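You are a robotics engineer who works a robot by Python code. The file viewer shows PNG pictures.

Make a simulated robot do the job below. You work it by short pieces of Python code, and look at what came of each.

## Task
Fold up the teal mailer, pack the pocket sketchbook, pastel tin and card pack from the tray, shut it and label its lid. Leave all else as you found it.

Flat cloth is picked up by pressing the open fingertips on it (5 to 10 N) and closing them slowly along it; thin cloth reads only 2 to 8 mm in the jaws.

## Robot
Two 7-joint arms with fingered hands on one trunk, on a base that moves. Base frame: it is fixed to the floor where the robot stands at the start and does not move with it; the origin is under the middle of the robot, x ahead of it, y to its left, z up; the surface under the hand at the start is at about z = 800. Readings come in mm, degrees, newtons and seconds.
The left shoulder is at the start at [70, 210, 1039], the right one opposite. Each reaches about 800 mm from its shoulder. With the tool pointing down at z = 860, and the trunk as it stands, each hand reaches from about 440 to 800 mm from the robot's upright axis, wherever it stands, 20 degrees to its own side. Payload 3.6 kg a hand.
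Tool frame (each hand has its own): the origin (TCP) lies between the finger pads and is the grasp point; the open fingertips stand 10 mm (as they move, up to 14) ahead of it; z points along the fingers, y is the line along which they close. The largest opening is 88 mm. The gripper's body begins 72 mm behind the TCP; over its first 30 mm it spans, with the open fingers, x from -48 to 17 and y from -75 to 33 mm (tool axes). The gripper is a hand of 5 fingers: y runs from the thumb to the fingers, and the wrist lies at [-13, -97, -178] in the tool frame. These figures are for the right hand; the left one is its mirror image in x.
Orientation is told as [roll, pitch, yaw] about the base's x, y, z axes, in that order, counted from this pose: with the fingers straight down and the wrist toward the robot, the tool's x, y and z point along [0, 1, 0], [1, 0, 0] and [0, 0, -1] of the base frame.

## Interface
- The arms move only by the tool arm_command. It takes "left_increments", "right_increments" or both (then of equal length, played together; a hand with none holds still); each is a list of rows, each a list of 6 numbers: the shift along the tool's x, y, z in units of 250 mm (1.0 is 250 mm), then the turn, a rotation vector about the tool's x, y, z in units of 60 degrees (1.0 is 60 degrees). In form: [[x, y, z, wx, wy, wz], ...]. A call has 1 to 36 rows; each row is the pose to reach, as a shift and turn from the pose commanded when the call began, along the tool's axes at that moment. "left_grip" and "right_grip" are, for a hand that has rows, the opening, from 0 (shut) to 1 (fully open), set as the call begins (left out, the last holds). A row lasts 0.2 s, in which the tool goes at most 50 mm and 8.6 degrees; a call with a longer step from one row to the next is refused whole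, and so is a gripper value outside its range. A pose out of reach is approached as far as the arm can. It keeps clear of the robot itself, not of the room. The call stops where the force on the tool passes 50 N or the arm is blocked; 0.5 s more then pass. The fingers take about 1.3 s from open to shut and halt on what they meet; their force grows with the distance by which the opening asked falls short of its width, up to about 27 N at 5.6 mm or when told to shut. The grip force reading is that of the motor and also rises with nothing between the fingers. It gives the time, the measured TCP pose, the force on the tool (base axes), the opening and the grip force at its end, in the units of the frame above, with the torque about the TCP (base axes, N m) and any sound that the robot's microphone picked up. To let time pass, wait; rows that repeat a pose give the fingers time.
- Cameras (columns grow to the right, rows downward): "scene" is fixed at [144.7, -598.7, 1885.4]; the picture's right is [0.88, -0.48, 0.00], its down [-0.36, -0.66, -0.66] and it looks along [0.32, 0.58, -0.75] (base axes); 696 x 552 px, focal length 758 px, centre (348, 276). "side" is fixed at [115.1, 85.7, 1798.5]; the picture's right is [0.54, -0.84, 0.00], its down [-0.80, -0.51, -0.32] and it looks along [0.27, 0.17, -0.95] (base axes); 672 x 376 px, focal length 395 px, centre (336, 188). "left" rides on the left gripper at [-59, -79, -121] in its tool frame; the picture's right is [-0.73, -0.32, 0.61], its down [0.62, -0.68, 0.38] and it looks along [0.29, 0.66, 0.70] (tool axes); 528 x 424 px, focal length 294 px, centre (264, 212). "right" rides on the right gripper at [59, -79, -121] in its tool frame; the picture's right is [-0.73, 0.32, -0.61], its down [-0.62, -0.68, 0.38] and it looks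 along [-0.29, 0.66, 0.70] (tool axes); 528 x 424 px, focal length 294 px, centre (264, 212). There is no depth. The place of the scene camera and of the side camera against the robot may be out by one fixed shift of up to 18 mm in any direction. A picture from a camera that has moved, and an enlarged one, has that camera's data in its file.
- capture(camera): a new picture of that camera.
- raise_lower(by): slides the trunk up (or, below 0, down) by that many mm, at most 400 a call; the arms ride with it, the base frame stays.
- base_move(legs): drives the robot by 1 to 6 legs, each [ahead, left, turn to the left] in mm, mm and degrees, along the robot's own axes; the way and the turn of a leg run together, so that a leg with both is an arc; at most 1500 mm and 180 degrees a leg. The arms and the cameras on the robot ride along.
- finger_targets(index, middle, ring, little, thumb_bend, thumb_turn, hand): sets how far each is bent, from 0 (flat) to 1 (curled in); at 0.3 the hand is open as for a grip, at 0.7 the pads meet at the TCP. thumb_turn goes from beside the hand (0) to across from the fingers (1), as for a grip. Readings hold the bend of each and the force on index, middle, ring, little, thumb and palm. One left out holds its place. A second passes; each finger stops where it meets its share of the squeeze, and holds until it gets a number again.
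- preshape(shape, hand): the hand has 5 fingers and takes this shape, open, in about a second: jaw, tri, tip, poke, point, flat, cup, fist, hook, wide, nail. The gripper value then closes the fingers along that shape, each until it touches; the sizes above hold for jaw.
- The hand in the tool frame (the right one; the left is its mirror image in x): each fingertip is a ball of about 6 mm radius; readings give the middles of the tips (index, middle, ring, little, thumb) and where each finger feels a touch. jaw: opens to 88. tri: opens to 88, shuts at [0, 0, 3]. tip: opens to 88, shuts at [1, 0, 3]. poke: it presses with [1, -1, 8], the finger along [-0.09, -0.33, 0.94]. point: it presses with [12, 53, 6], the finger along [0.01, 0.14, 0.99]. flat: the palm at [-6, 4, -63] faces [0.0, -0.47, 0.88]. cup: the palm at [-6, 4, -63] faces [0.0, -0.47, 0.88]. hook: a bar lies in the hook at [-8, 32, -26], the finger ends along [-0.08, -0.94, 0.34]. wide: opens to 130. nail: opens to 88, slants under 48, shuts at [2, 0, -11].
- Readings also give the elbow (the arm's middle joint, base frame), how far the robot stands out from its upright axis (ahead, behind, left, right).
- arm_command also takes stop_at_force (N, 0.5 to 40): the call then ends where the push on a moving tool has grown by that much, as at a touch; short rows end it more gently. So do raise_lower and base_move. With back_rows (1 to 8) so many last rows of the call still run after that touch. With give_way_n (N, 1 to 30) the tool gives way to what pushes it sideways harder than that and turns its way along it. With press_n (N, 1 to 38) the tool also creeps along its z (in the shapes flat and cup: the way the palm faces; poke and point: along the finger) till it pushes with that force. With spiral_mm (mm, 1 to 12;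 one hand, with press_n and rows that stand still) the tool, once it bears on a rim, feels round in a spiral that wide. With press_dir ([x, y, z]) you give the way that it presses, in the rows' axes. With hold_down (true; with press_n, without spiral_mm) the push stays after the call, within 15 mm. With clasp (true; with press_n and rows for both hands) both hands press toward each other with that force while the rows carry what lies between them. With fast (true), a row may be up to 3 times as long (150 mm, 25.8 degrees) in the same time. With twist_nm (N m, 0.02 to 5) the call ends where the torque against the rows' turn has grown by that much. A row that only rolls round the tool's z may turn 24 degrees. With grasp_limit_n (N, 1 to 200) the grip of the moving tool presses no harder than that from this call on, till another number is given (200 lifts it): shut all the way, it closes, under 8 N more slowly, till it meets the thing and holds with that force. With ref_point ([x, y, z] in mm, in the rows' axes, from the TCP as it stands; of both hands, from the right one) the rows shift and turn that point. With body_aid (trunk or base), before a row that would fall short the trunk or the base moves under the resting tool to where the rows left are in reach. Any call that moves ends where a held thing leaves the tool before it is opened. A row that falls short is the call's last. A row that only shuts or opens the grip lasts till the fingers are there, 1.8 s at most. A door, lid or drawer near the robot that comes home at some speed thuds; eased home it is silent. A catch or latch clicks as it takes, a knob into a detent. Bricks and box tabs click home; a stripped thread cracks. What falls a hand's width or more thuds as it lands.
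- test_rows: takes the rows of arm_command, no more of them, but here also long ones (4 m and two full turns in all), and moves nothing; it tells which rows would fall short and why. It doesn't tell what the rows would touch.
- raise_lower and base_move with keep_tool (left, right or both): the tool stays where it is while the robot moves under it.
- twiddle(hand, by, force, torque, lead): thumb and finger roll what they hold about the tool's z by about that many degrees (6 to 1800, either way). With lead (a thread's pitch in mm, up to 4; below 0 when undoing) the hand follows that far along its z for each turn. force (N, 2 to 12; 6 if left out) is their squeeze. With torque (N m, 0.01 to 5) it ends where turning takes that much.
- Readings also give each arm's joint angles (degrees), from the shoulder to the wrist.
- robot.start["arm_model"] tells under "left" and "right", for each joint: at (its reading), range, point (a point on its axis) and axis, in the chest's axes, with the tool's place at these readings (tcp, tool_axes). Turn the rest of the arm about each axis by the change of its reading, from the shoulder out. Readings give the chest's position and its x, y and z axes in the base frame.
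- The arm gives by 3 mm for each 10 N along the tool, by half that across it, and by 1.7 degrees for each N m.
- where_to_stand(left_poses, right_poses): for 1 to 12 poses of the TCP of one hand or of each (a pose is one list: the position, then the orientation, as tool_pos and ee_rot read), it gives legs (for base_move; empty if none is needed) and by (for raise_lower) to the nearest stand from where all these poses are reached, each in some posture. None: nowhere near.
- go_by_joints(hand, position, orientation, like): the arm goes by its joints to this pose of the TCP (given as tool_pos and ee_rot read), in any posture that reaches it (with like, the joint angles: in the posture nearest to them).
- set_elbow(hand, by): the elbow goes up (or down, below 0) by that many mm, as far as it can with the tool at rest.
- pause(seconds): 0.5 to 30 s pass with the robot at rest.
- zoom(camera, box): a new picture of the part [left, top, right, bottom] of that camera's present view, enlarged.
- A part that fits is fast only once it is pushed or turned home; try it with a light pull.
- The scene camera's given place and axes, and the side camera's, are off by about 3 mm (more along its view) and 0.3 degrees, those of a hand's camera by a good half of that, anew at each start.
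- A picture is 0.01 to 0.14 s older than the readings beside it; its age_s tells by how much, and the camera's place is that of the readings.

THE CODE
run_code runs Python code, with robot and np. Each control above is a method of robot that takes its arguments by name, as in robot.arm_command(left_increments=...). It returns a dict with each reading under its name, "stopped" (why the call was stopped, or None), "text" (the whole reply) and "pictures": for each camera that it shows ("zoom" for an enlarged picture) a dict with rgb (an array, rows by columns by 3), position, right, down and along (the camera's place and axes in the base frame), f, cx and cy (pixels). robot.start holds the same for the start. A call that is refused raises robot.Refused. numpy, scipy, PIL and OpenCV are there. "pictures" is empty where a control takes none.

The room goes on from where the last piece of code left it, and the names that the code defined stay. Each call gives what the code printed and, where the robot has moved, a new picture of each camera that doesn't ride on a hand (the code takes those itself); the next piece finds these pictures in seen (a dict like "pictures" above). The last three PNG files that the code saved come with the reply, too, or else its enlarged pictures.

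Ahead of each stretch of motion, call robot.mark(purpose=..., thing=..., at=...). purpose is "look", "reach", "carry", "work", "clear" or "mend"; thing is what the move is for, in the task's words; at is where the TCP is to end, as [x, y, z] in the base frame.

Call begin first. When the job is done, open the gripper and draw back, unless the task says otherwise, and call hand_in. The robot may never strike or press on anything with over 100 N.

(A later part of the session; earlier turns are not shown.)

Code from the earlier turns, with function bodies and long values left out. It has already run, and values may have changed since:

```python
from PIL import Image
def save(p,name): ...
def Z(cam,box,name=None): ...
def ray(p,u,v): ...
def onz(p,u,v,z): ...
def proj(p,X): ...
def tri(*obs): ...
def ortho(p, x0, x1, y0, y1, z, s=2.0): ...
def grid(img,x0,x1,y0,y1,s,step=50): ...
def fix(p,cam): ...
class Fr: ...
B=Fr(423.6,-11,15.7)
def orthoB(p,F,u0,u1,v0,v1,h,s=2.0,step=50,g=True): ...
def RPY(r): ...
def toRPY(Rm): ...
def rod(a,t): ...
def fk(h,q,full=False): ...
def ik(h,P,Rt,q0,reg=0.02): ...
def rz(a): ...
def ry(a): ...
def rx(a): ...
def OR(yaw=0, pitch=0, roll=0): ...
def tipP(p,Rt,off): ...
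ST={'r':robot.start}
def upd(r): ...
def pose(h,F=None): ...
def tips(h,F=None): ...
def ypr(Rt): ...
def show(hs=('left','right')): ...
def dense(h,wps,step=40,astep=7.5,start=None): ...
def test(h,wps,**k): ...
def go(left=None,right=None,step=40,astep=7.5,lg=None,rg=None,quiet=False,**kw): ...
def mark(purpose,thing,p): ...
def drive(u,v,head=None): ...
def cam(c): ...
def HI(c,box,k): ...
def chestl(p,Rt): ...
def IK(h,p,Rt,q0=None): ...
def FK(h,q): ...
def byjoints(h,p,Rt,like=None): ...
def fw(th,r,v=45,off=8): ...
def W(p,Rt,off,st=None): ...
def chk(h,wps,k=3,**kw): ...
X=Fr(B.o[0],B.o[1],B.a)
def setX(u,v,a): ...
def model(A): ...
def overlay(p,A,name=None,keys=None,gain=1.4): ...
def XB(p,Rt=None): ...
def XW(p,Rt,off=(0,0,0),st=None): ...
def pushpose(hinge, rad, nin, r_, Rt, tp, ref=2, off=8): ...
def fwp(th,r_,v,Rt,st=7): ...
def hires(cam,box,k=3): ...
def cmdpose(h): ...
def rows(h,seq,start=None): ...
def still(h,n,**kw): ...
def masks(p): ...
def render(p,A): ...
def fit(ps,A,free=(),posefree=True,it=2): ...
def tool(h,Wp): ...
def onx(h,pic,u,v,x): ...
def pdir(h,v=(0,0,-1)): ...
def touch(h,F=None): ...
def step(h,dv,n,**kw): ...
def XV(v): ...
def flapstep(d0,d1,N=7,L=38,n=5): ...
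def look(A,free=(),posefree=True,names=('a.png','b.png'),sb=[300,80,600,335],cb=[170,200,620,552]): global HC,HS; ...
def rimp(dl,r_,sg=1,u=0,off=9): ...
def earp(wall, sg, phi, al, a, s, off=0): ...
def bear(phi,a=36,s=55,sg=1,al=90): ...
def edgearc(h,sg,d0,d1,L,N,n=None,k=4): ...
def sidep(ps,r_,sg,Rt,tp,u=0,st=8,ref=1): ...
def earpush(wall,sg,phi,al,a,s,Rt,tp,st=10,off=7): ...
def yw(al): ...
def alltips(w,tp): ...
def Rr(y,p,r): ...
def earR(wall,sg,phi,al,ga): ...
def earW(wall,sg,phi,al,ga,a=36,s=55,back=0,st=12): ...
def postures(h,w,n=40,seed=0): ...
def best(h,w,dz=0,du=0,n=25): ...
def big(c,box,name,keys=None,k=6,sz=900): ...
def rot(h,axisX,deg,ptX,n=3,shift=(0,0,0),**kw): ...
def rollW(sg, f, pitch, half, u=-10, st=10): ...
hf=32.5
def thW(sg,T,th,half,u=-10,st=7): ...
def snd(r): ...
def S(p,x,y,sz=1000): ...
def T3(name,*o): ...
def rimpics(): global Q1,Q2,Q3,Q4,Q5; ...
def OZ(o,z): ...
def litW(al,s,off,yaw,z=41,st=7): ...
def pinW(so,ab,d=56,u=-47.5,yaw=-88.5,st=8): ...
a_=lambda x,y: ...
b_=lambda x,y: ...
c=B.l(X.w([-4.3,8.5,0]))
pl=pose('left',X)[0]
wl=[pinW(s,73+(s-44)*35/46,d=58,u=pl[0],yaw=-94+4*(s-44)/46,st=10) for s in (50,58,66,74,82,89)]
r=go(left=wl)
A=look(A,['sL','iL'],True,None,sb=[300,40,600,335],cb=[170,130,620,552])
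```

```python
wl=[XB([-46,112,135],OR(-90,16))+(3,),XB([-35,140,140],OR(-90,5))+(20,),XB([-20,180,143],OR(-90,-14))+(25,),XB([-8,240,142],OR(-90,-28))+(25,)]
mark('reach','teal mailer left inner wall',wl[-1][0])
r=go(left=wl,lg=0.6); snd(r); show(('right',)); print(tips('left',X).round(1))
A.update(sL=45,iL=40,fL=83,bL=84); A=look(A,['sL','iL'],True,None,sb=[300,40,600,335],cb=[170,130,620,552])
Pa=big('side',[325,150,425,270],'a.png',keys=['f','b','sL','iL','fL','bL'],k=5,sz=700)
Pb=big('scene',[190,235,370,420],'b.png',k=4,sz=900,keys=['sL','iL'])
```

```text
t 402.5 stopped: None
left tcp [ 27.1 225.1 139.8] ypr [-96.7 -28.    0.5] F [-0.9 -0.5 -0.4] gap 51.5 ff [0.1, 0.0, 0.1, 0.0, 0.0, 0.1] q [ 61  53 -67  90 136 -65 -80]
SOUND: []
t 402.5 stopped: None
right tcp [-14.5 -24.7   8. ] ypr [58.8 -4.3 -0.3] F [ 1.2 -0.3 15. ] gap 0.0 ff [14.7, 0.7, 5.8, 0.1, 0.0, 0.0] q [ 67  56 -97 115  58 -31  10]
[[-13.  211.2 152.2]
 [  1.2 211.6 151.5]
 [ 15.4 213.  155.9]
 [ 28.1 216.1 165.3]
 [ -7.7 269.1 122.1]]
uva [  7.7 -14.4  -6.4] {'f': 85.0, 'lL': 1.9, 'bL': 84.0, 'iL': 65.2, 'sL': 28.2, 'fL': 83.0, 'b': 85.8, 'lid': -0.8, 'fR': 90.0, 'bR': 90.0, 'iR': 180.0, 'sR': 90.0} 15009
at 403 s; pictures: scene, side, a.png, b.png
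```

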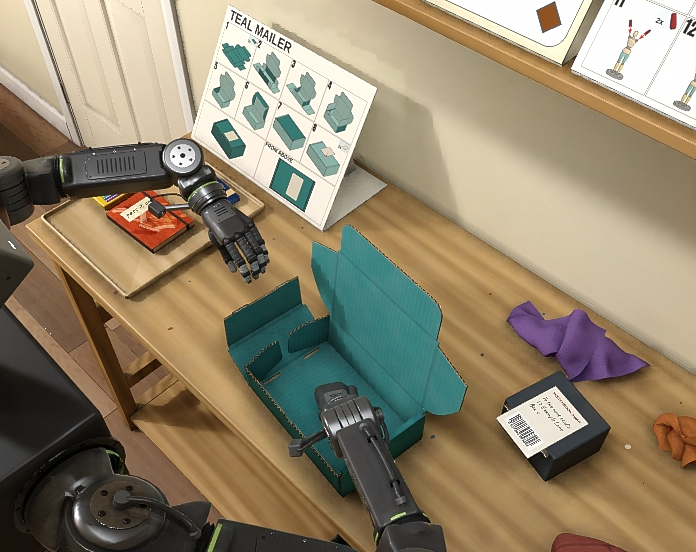

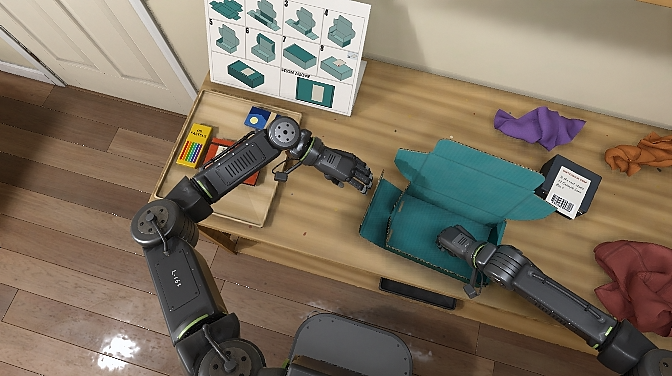

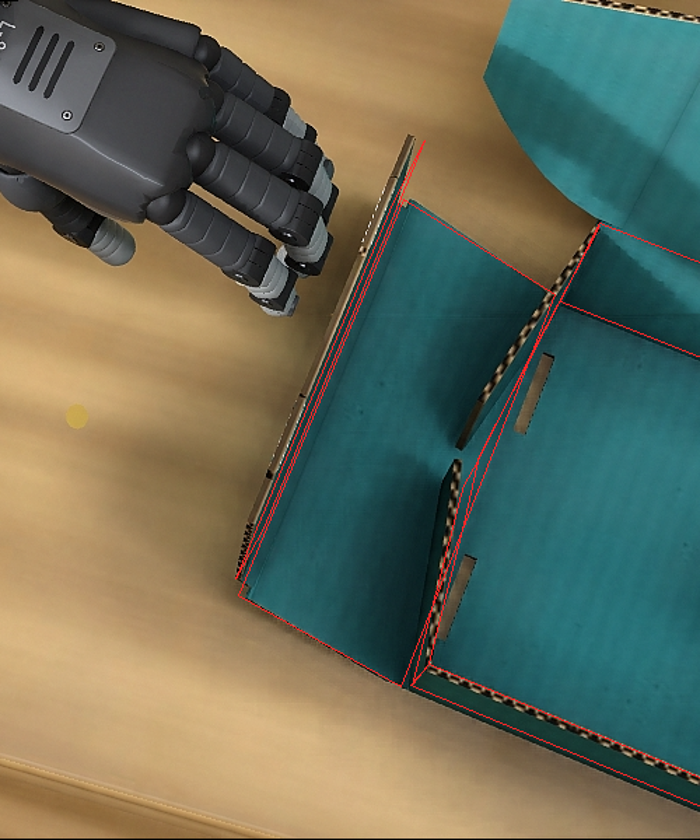

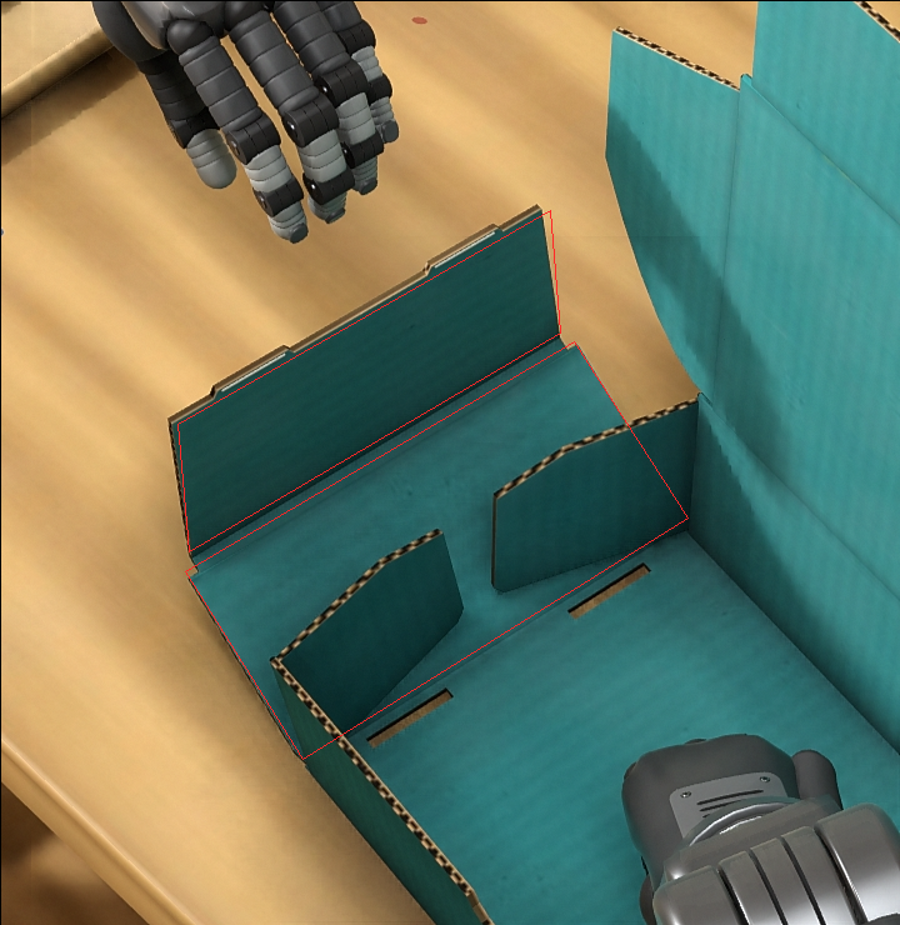

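```python
h5=28.3
w1=[rollW(1,(214,120),-29,h5,u=-8,st=25),rollW(1,(213,52),-29,h5,u=-8,st=25),rollW(1,(207,41),-29,h5,u=-8,st=12)]
w2=[rollW(1,f,-29,h5,u=-8,st=7) for f in ((199,42),(192,52.5),(183,64),(171,74))]
test('left',w1+w2)
mark('work','teal mailer left wall',w2[-1][0])
r=go(left=w1+w2,lg=0.5); snd(r); show(('right',)); print(tips('left',X).round(1),touch('left'))
A.update(sL=58,iL=62,fL=87,bL=87); A=look(A,['sL','iL'],True,None,sb=[300,40,600,335],cb=[170,130,620,552])
Pa=big('side',[325,150,445,270],'a.png',keys=['f','b','sL','iL'],k=5,sz=800)
Pb=big('scene',[190,235,370,420],'b.png',k=4,sz=900)
```

```text
left 17 every row is in reach
left fingertips at the last pose, as now bent (base frame): [[395.0, 141.0, 876.0], [408.0, 143.0, 876.0], [422.0, 147.0, 879.0], [434.0, 152.0, 889.0], [390.0, 199.0, 846.0]]
t 406.6 stopped: None
left tcp [ 21.  182.1  63.6] ypr [-96.3 -28.8  -0.4] F [-0.3  1.2  0.1] gap 44.1 ff [0.8, 0.3, 0.1, 0.0, 0.0, 0.0] q [ 54  46 -70  85 134 -59 -86]
SOUND: []
t 406.6 stopped: None
right tcp [-14.7 -24.8   8.1] ypr [58.8 -4.3 -0.3] F [ 1.7 -0.1 15. ] gap 0.0 ff [15.6, 0.8, 5.1, 0.1, 0.0, 0.0] q [ 67  56 -97 115  58 -31  11]
[[-13.6 172.   74. ]
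 [ -0.3 171.2  74.3]
 [ 14.6 171.5  77.2]
 [ 27.2 175.4  86.3]
 [ -8.3 221.3  48.3]] [[-12.5, 165.4, 71.7], [-0.3, 164.8, 71.3], None, None, None]
uva [  7.7 -14.9  -6.4] {'f': 85.0, 'lL': 1.9, 'bL': 87.0, 'iL': 66.9, 'sL': 55.2, 'fL': 87.0, 'b': 85.8, 'lid': -0.8, 'fR': 90.0, 'bR': 90.0, 'iR': 180.0, 'sR': 90.0} 14188
at 407 s; pictures: scene, side, a.png, b.png
```

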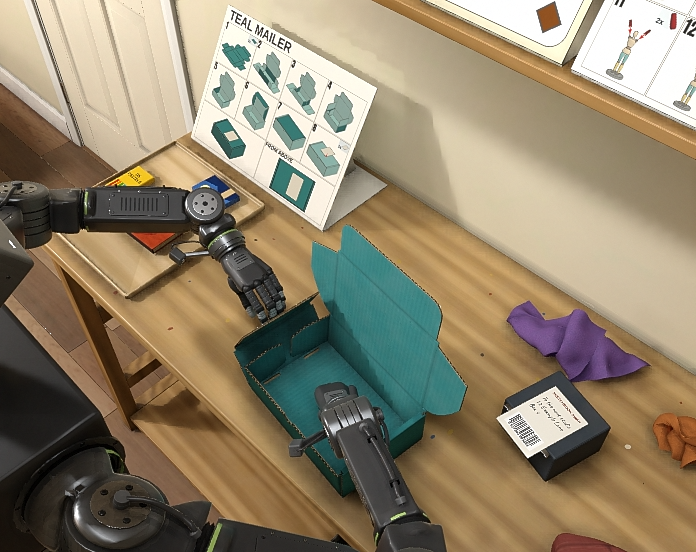

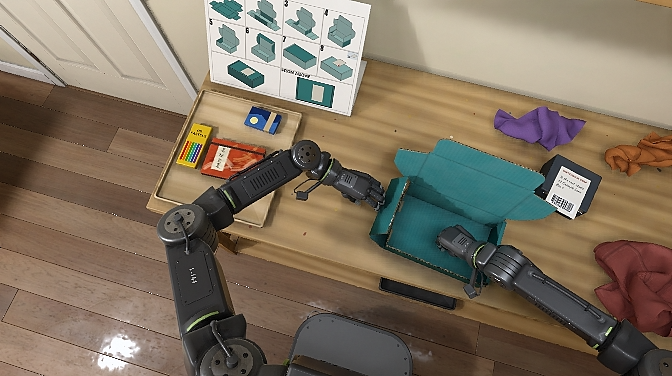

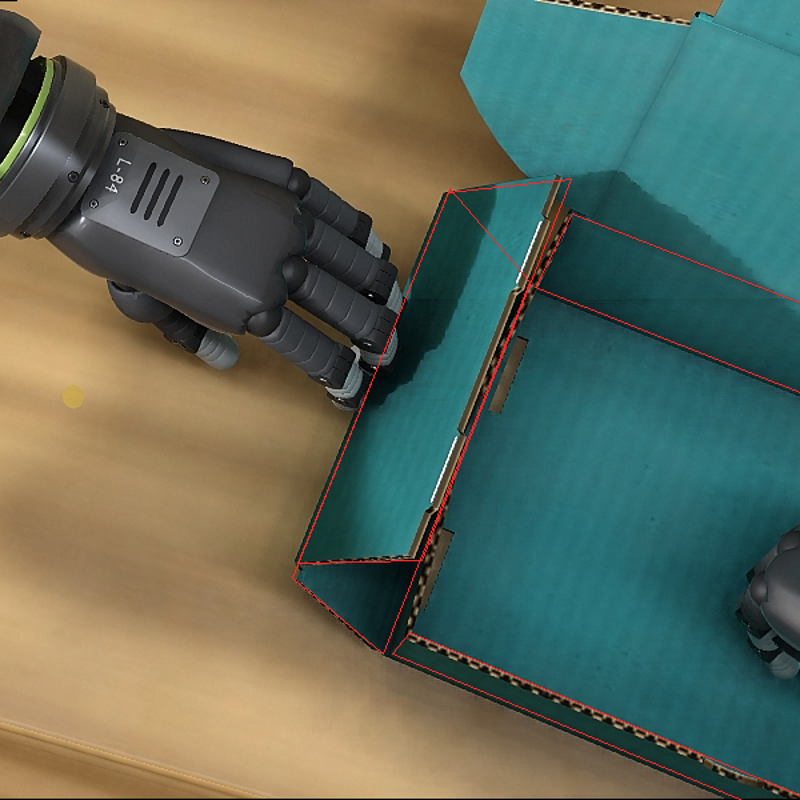

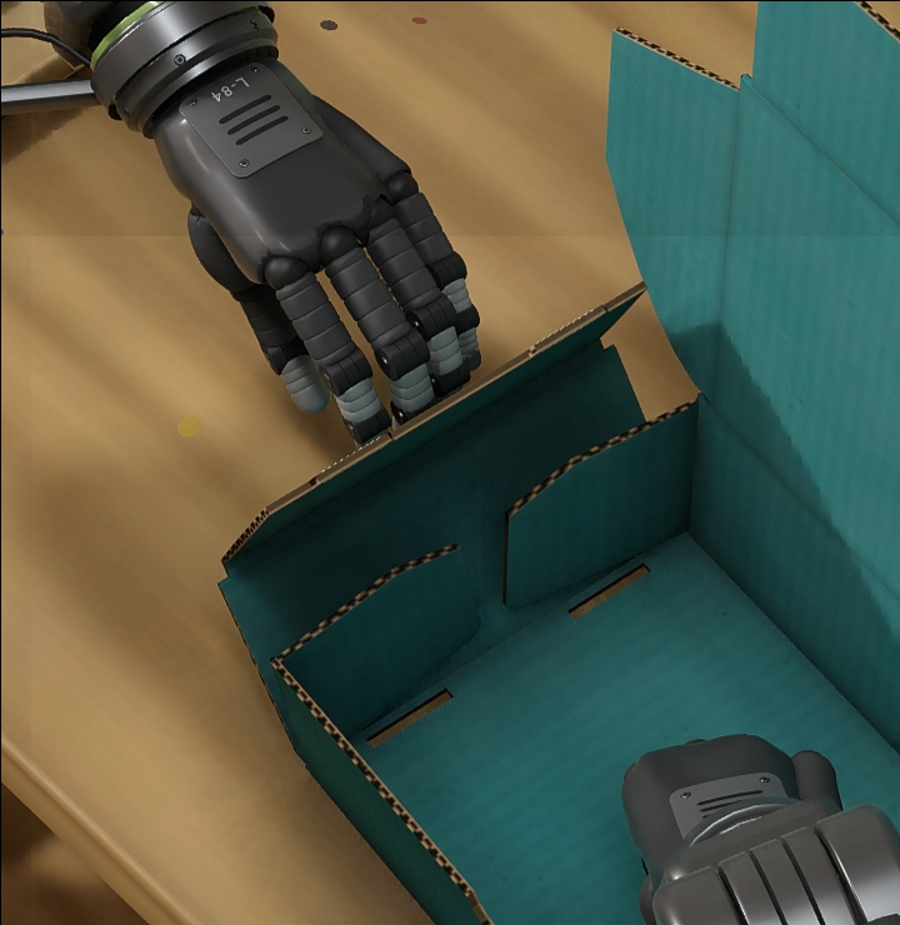

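```python
w3=[rollW(1,(150,86),-29,hf,u=-8,st=10),rollW(1,(133,93),-30,hf,u=-8,st=10),rollW(1,(102,96),-34,hf,u=-8,st=10),rollW(1,(84,95),-34,hf,u=-8,st=9),thW(1,(135,58),24,hf,u=-8)]
mark('work','teal mailer left inner wall',w3[-1][0])
r=go(left=w3,lg=0.6,stop_at_force=12); snd(r); show(('right',)); print(tips('left',X).round(1),touch('left'))
Pa=big('side',[345,160,465,280],'a.png',k=5,sz=800)
Pb=big('scene',[210,255,390,440],'b.png',k=4,sz=900)
p=cam('right'); Image.fromarray(np.asarray(p['rgb'])).resize((1056,848)).save('c.png')
```

```text
t 411.1 stopped: None
left tcp [12.4 91.7 72.4] ypr [-96.3 -24.3   0.2] F [-0.7 -0.9  0.8] gap 52.4 ff [0.1, 0.9, 0.1, 0.0, 0.1, 0.1] q [ 61  38 -79  91 123 -47 -70]
SOUND: []
t 411.1 stopped: None
right tcp [-14.7 -24.8   8.1] ypr [58.8 -4.3 -0.3] F [ 2.5  0.3 16. ] gap 0.0 ff [16.3, 0.8, 4.8, 0.0, 0.0, 0.0] q [ 67  56 -97 115  58 -31  11]
[[-12.7  75.9  83.5]
 [  1.5  74.8  82.6]
 [ 15.9  76.5  85.9]
 [ 28.1  79.8  95.3]
 [ -6.9 135.7  57.3]] [None, [2.4, 73.1, 75.9], None, None, None]
at 411 s; pictures: scene, side, a.png, b.png, c.png
```

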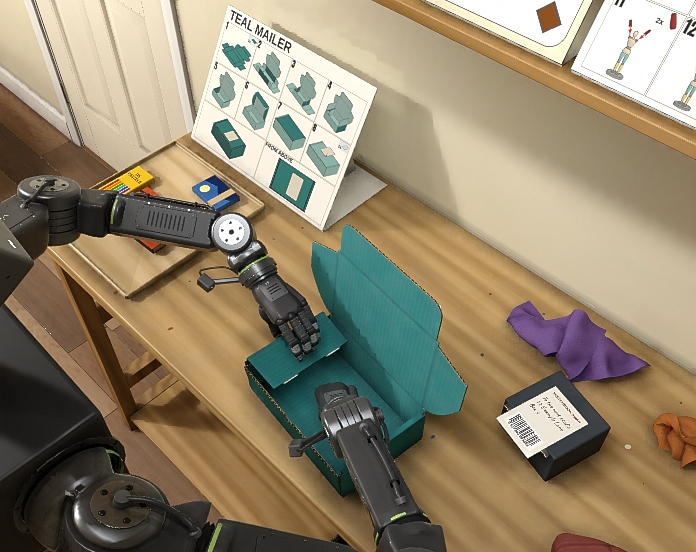

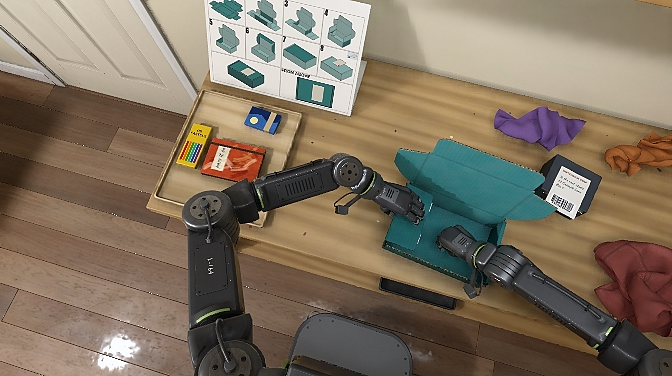

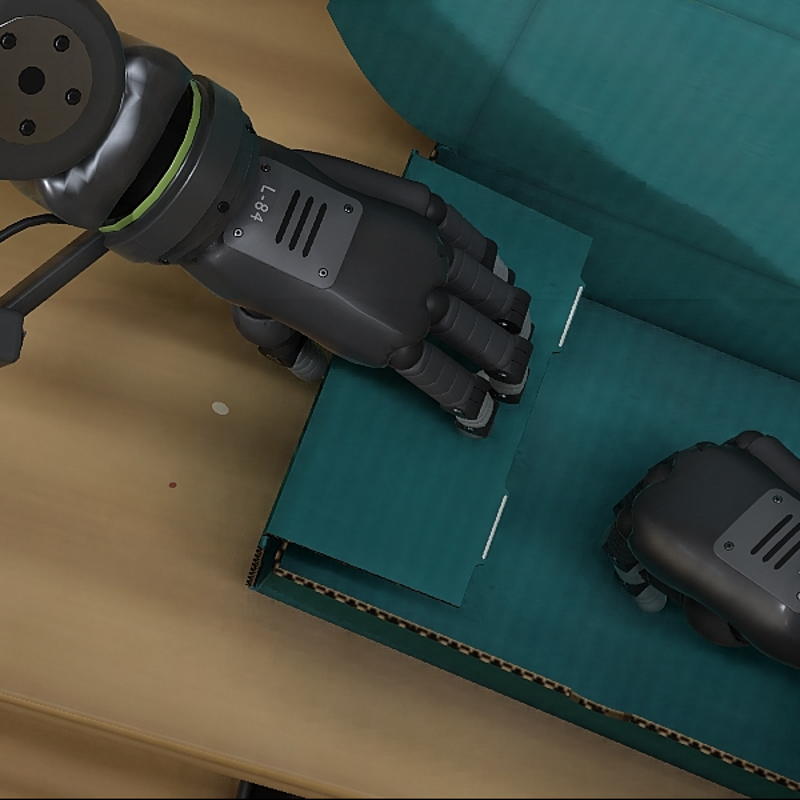

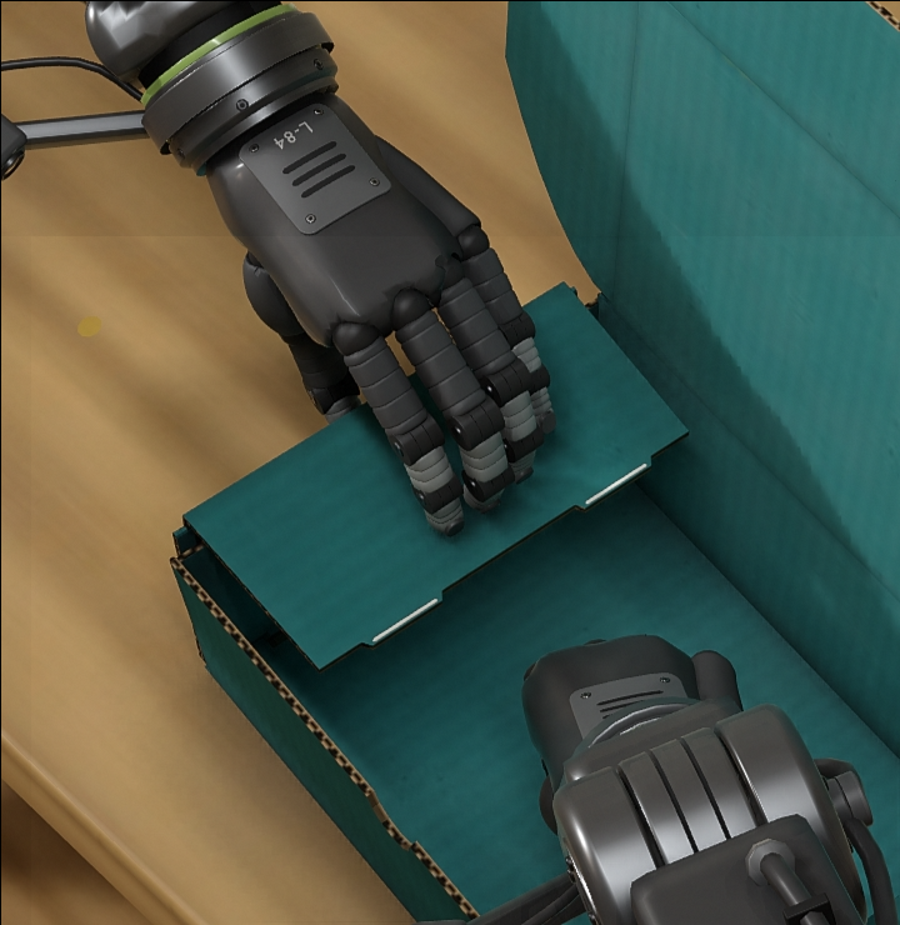

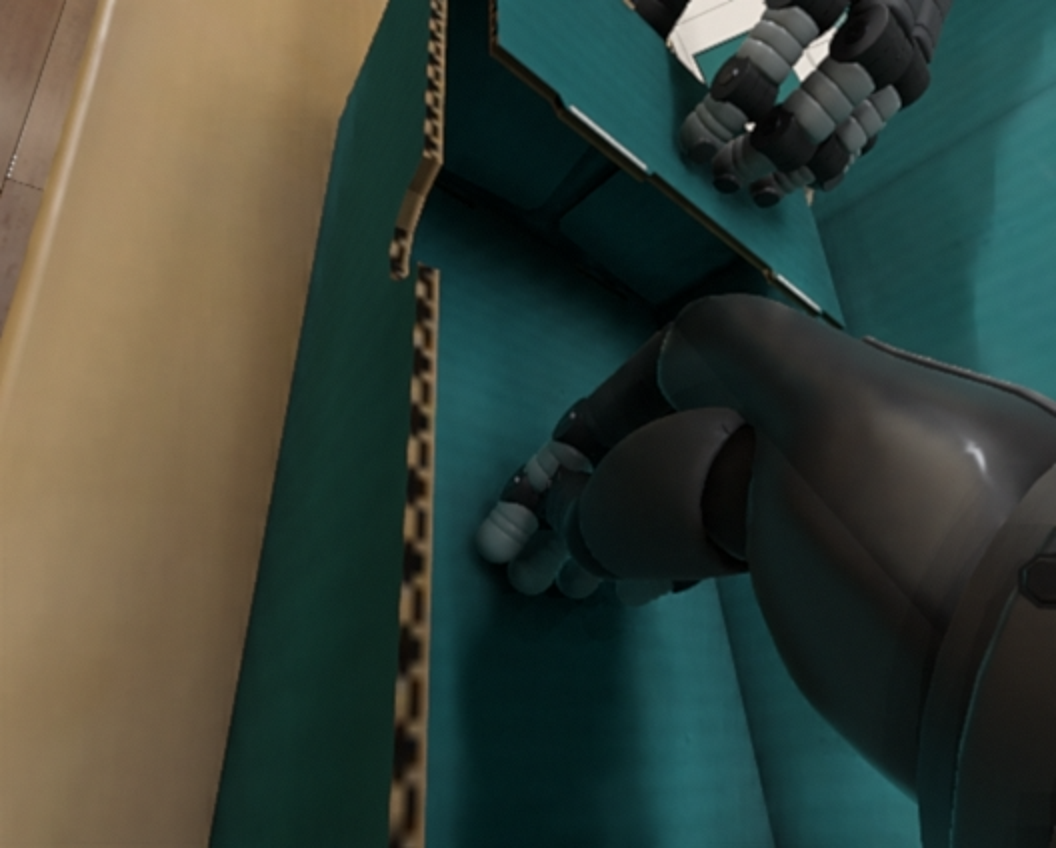

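```python
mark('work','teal mailer left inner wall',XB([-8,122,25]))
r=go(left=[thW(1,(132,52),8,hf,u=-8)],grasp_limit_n=13); print(tips('left',X).round(1),touch('left'))
r=go(left=[thW(1,(131,43),8,26,u=-8,st=3)],lg=0.45); print(tips('left',X).round(1),touch('left'))
Pa=big('side',[345,160,465,280],'a.png',k=5,sz=800)
p=cam('right'); Image.fromarray(np.asarray(p['rgb'])).resize((1056,848)).save('c.png')
```

```text
t 412.5 stopped: None
left tcp [10.7 85.7 60.6] ypr [-96.3  -7.9   0. ] F [-0.4  0.   1.9] gap 52.3 ff [0.2, 0.9, 0.1, 0.0, 0.9, 0.1] q [ 72  33 -90  94 108 -47 -51]
[[-13.7  67.9  62.7]
 [  0.9  69.   62. ]
 [ 14.9  67.7  65. ]
 [ 27.1  68.3  74.9]
 [ -7.9 133.4  53.9]] [None, [-0.1, 66.9, 54.6], None, None, [-7.9, 127.4, 53.5]]
t 414.1 stopped: None
left tcp [11.6 91.8 49.1] ypr [-96.2  -7.7   0. ] F [0.4 3.8 5.3] gap 36.0 ff [1.3, 0.2, 0.2, 0.1, 6.0, 0.1] q [ 71  34 -91  93 108 -46 -53]
[[-13.2  83.8  48.8]
 [  1.3  83.8  49.4]
 [ 15.6  86.   51.2]
 [ 28.1  85.2  62.3]
 [ -7.8 128.9  43.4]] [[-12.9, 87.7, 46.0], None, None, None, [-7.8, 124.5, 44.2]]
at 414 s; pictures: scene, side, a.png, c.png
```

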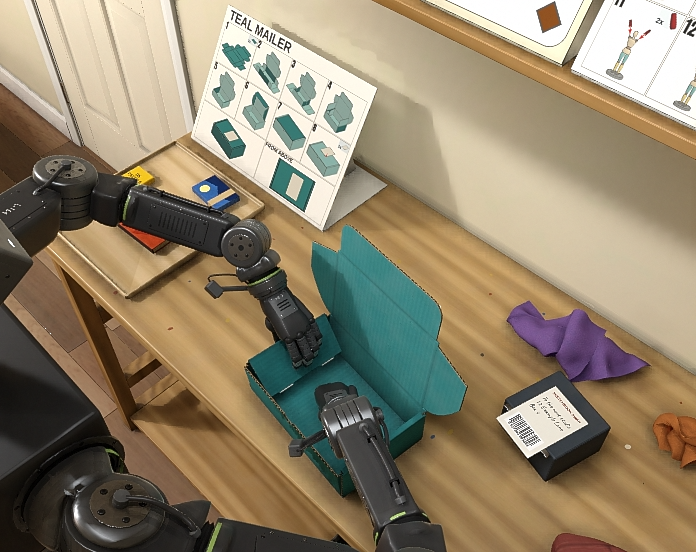

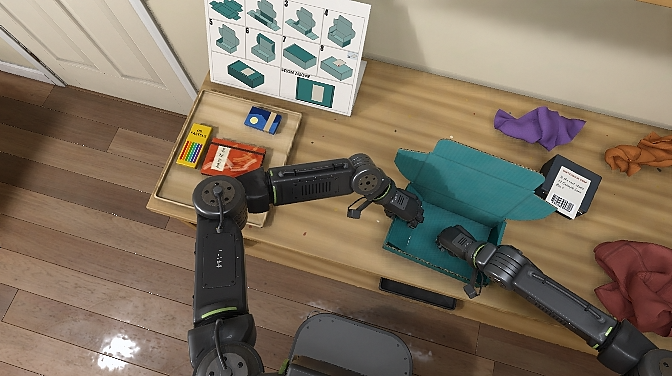

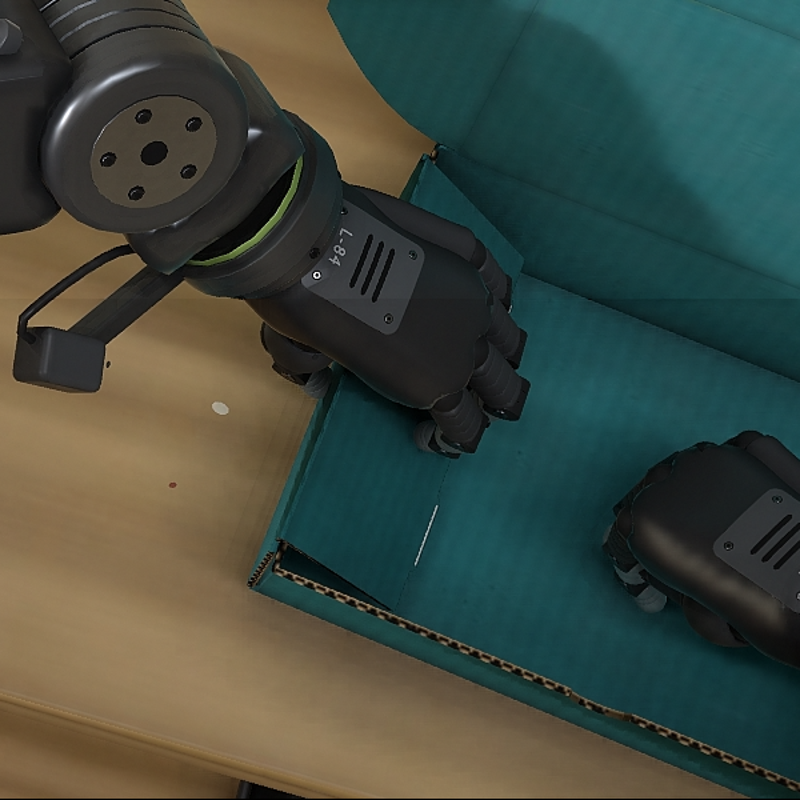

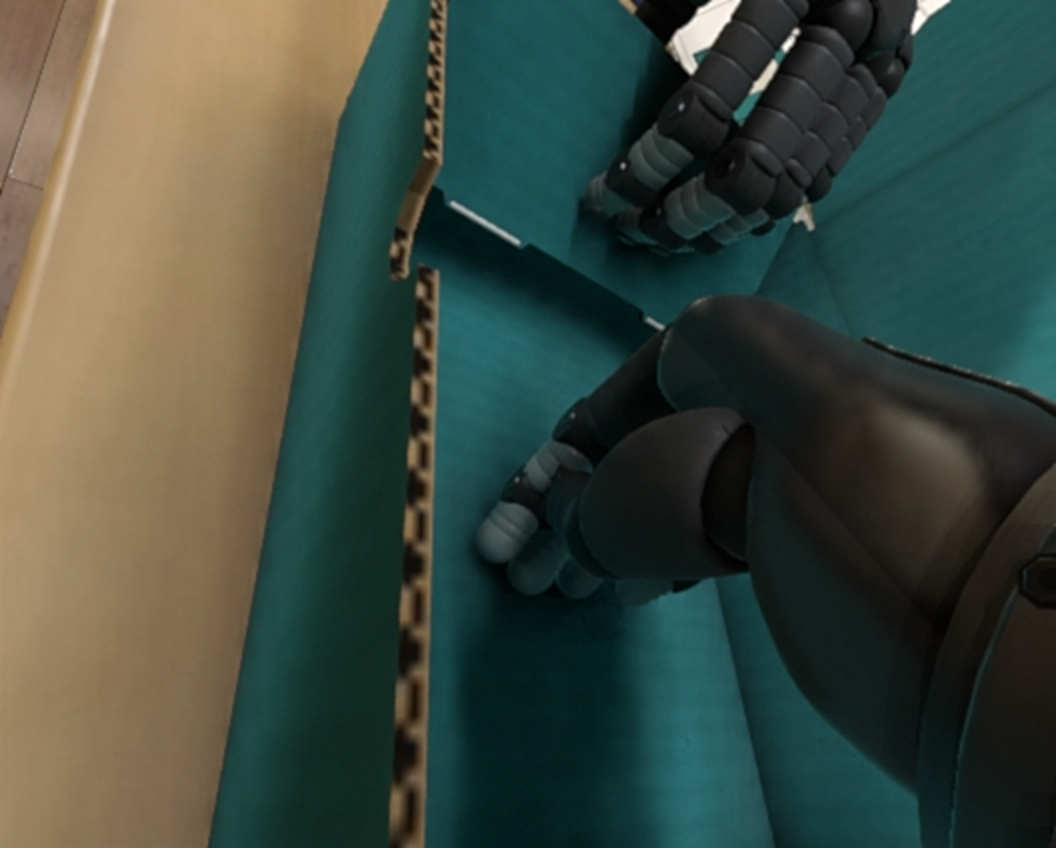

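```python
r=go(left=[thW(1,(131,32),8,16.5,u=-8,st=3)],lg=0.27); print(tips('left',X).round(1),touch('left'))
r=go(left=[thW(1,(131,23),8,9,u=-8,st=2)],lg=0.0); print(tips('left',X).round(1),touch('left'), ST['r']['left_finger_force'])
Pa=big('side',[375,195,425,262],'a.png',k=6,sz=800)
p=cam('right'); Pr=big('right',[200,0,380,160],'c.png',k=3,sz=900)
```

```text
t 415.9 stopped: None
left tcp [13.1 99.6 42.5] ypr [-96.6  -8.1   0. ] F [-0.6  2.3 11.9] gap 27.3 ff [5.7, 1.5, 1.9, 0.0, 10.4, 0.0] q [ 70  34 -90  91 110 -47 -56]
[[-11.9  97.1  42.4]
 [  1.6  96.4  42.8]
 [ 15.4  97.8  46.3]
 [ 29.2  96.9  54.8]
 [ -6.8 129.3  39.7]] [[-12.5, 100.3, 40.2], [1.7, 100.0, 41.0], [16.6, 101.5, 43.7], None, [-7.1, 124.7, 38.6]]
t 418.3 stopped: None
left tcp [ 11.8 105.1  30. ] ypr [-96.7  -8.3  -0.1] F [-0.7 -3.5 11.2] gap 20.8 ff [6.1, 2.7, 1.0, 0.5, 6.4, 0.1] q [ 68  35 -90  90 110 -47 -58]
[[-14.5 107.   29. ]
 [ -0.4 107.1  30.9]
 [ 13.8 107.1  33.5]
 [ 26.5 108.   42.4]
 [ -9.  128.2  28.7]] [[-14.3, 110.8, 29.6], [-0.2, 111.0, 29.9], [13.6, 110.9, 31.9], [26.2, 111.6, 41.8], [-9.4, 124.7, 28.2]] 12.6
at 418 s; pictures: scene, side, a.png, c.png
```

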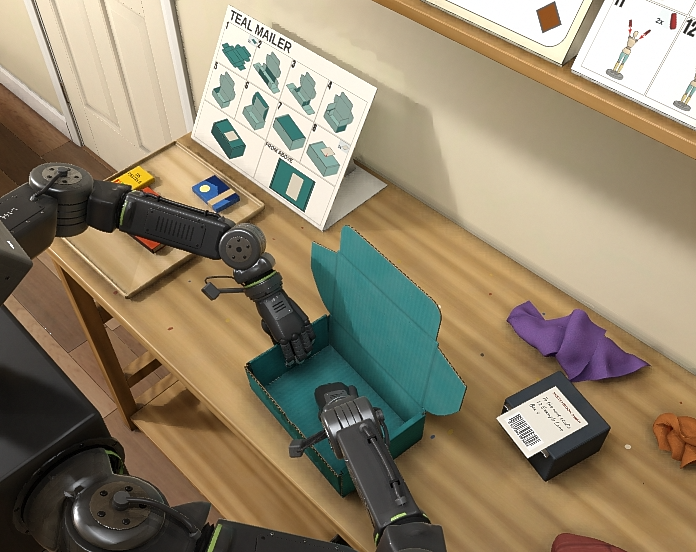

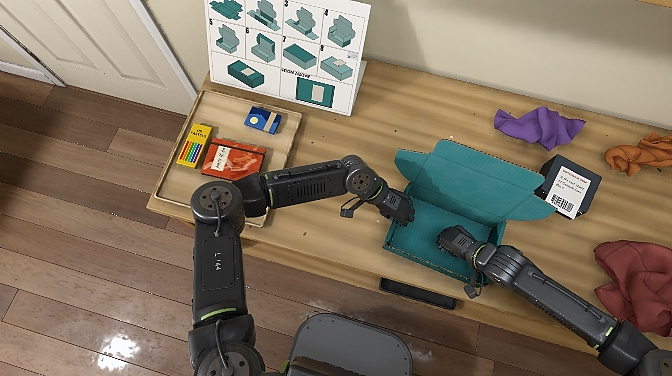

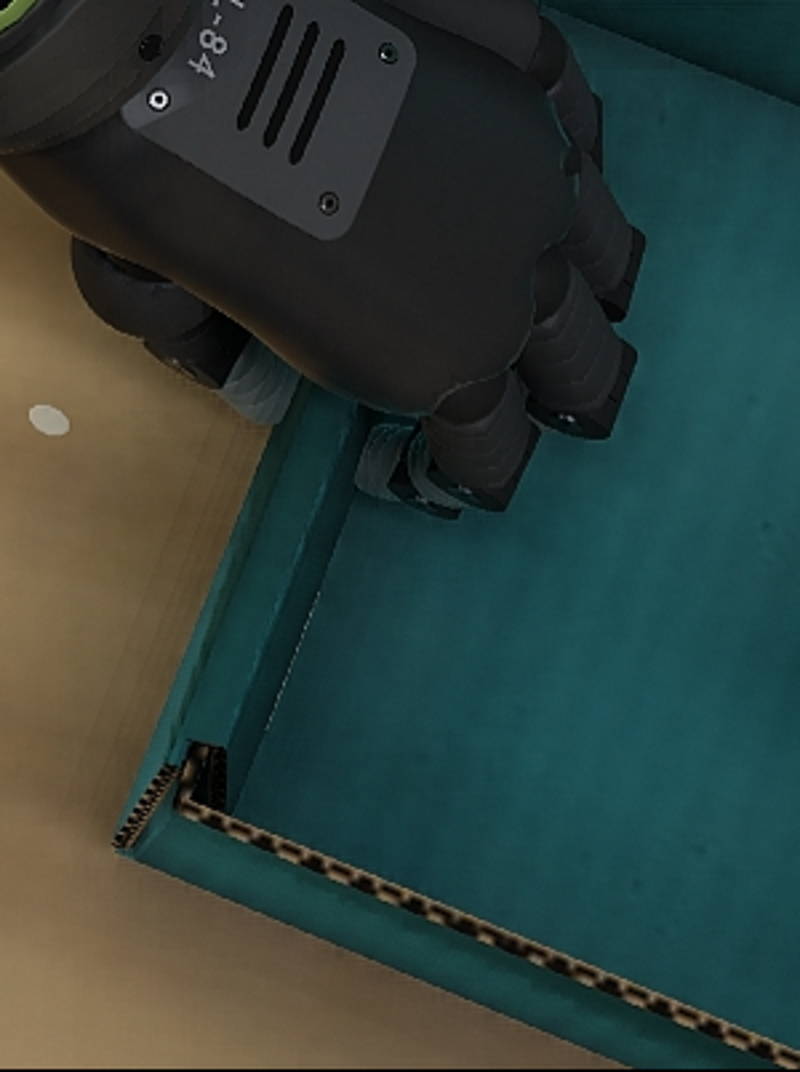

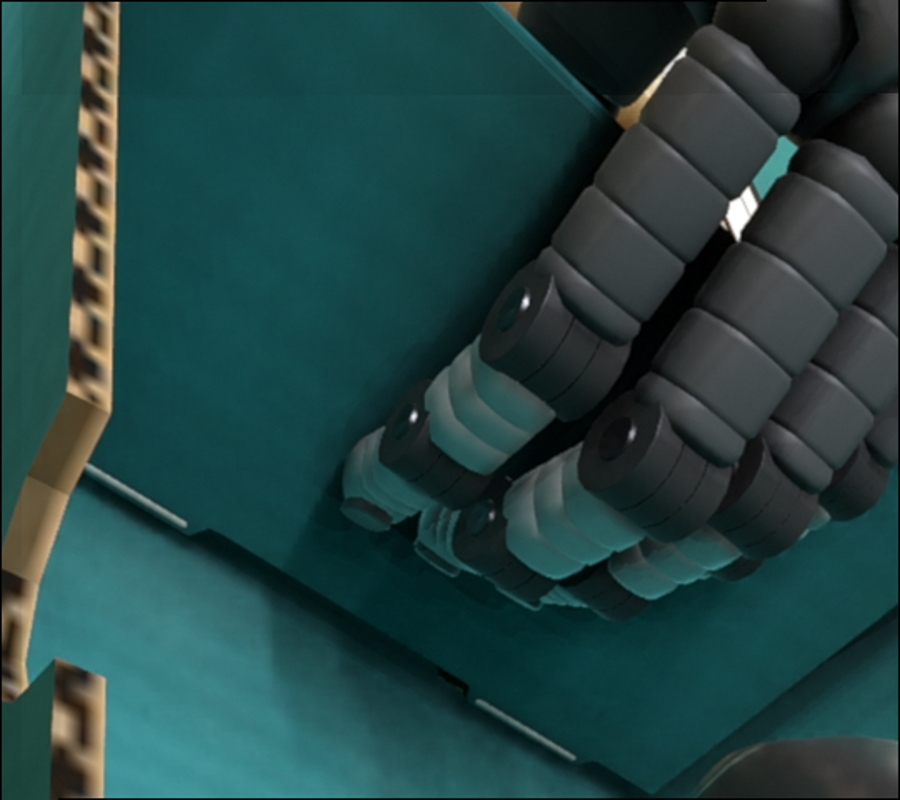

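```python
r=step('left',XV([0,2,1]),6,left_grip=0,grasp_limit_n=19); snd(r); print(tips('left',X).round(1),touch('left'), ST['r']['left_finger_force'])
Pa=big('side',[375,195,425,262],'a.png',k=6,sz=700)
Pr=big('right',[200,0,380,160],'c.png',k=3,sz=900)
```

```text
t 420.0 stopped: None
left tcp [ 12.4 107.4  30.9] ypr [-96.6  -8.2   0. ] F [ 1.2 -4.7  8.6] gap 12.6 ff [8.5, 5.2, 2.6, 1.6, 13.6, 0.1] q [ 68  35 -90  91 110 -47 -58]
SOUND: []
[[-14.2 112.2  30.3]
 [ -0.2 112.1  29.5]
 [ 14.5 111.5  33.4]
 [ 26.1 112.   43.8]
 [ -8.7 128.9  29.4]] [[-14.0, 115.4, 29.6], [-0.0, 114.9, 31.1], [14.3, 115.6, 32.9], [26.3, 115.6, 43.1], [-9.1, 123.4, 29.3]] 18.8
at 420 s; pictures: scene, side, a.png, c.png
```

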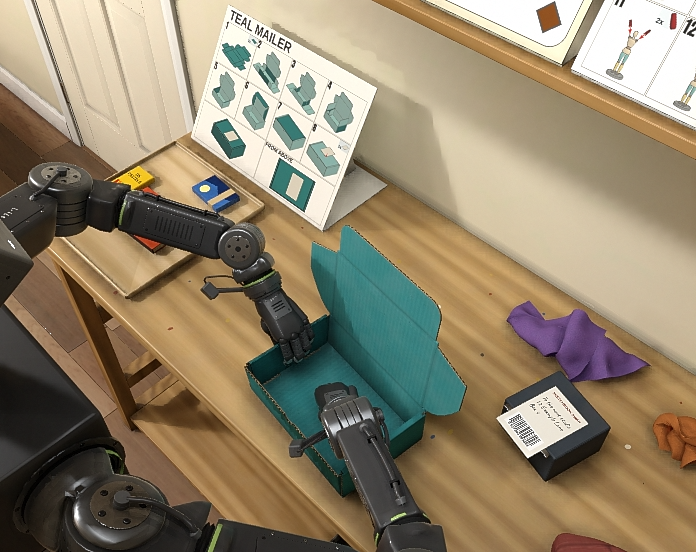

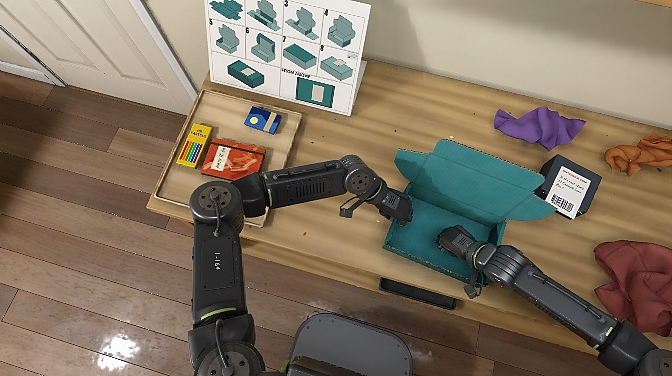

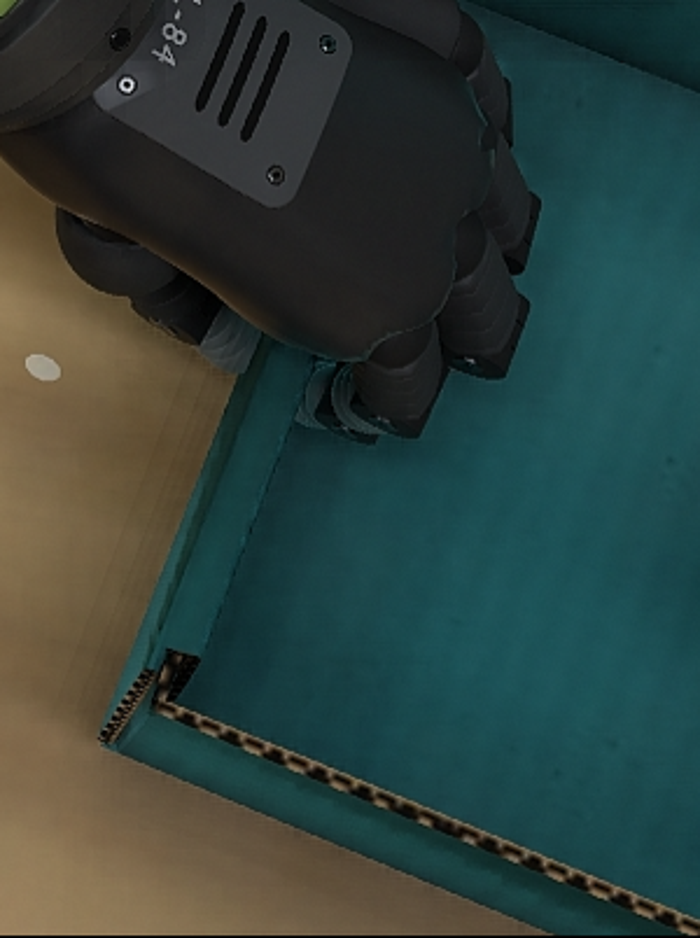

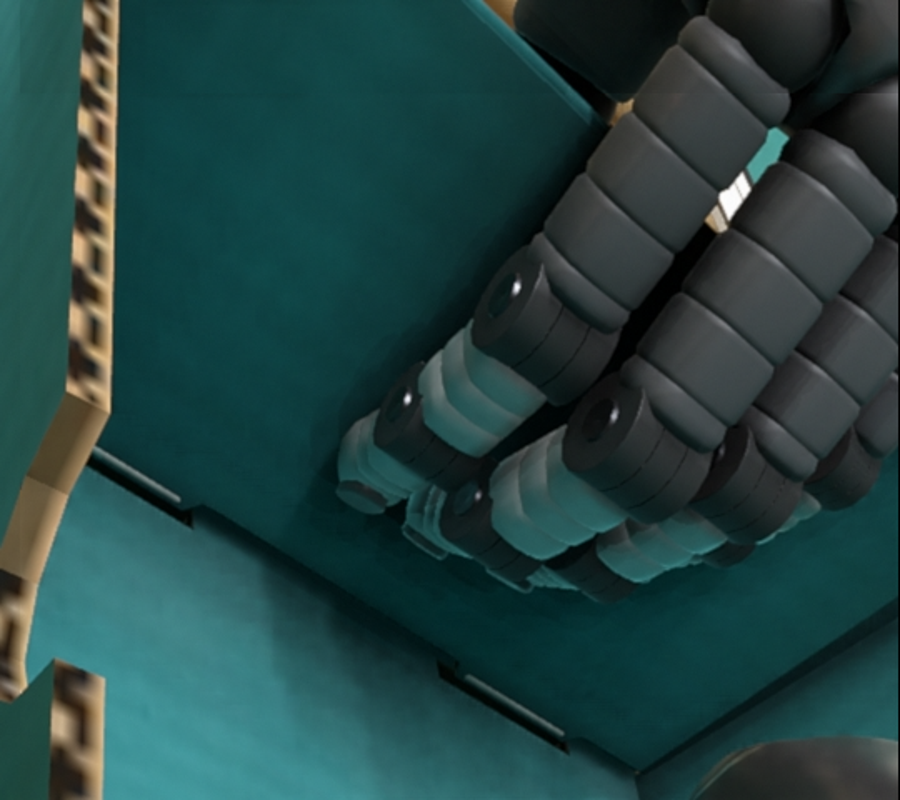

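```python
mark('work','teal mailer left wall',XB([-8,123,12]))
r=rot('left',(1,0,0),1.5,(-8,120,28),n=12,shift=(0,0.5,-10),press_n=34,press_dir=pdir('left'),grasp_limit_n=8); snd(r); print(pose('left',X)[0].round(1),tips('left',X).round(1),touch('left'), ST['r']['left_finger_force'])
Pa=big('side',[375,195,425,262],'a.png',k=6,sz=700)
Pr=big('right',[200,0,380,160],'c.png',k=3,sz=900)
```

```text
t 422.8 stopped: None
  ! heard: click, click
left tcp [ 12.7 107.6  12.1] ypr [-96.8  -6.8   0.6] F [-1.4 -1.  34.8] gap 12.2 ff [3.4, 1.2, 0.4, 4.9, 7.1, 24.5] q [ 66  34 -90  88 108 -47 -59]
SOUND: ['heard: click, click']
[ -8.6 122.3  12.1] [[-14.2 112.   10.3]
 [ -0.2 111.2  10.3]
 [ 14.3 111.6  13.8]
 [ 26.4 112.   23.8]
 [ -8.9 128.9  10.1]] [[-12.9, 115.9, 11.2], [0.4, 116.0, 11.0], [14.4, 115.6, 14.1], [32.1, 116.8, 74.0], [-8.8, 125.5, 11.3]] 7.4
at 423 s; pictures: scene, side, a.png, c.png
```

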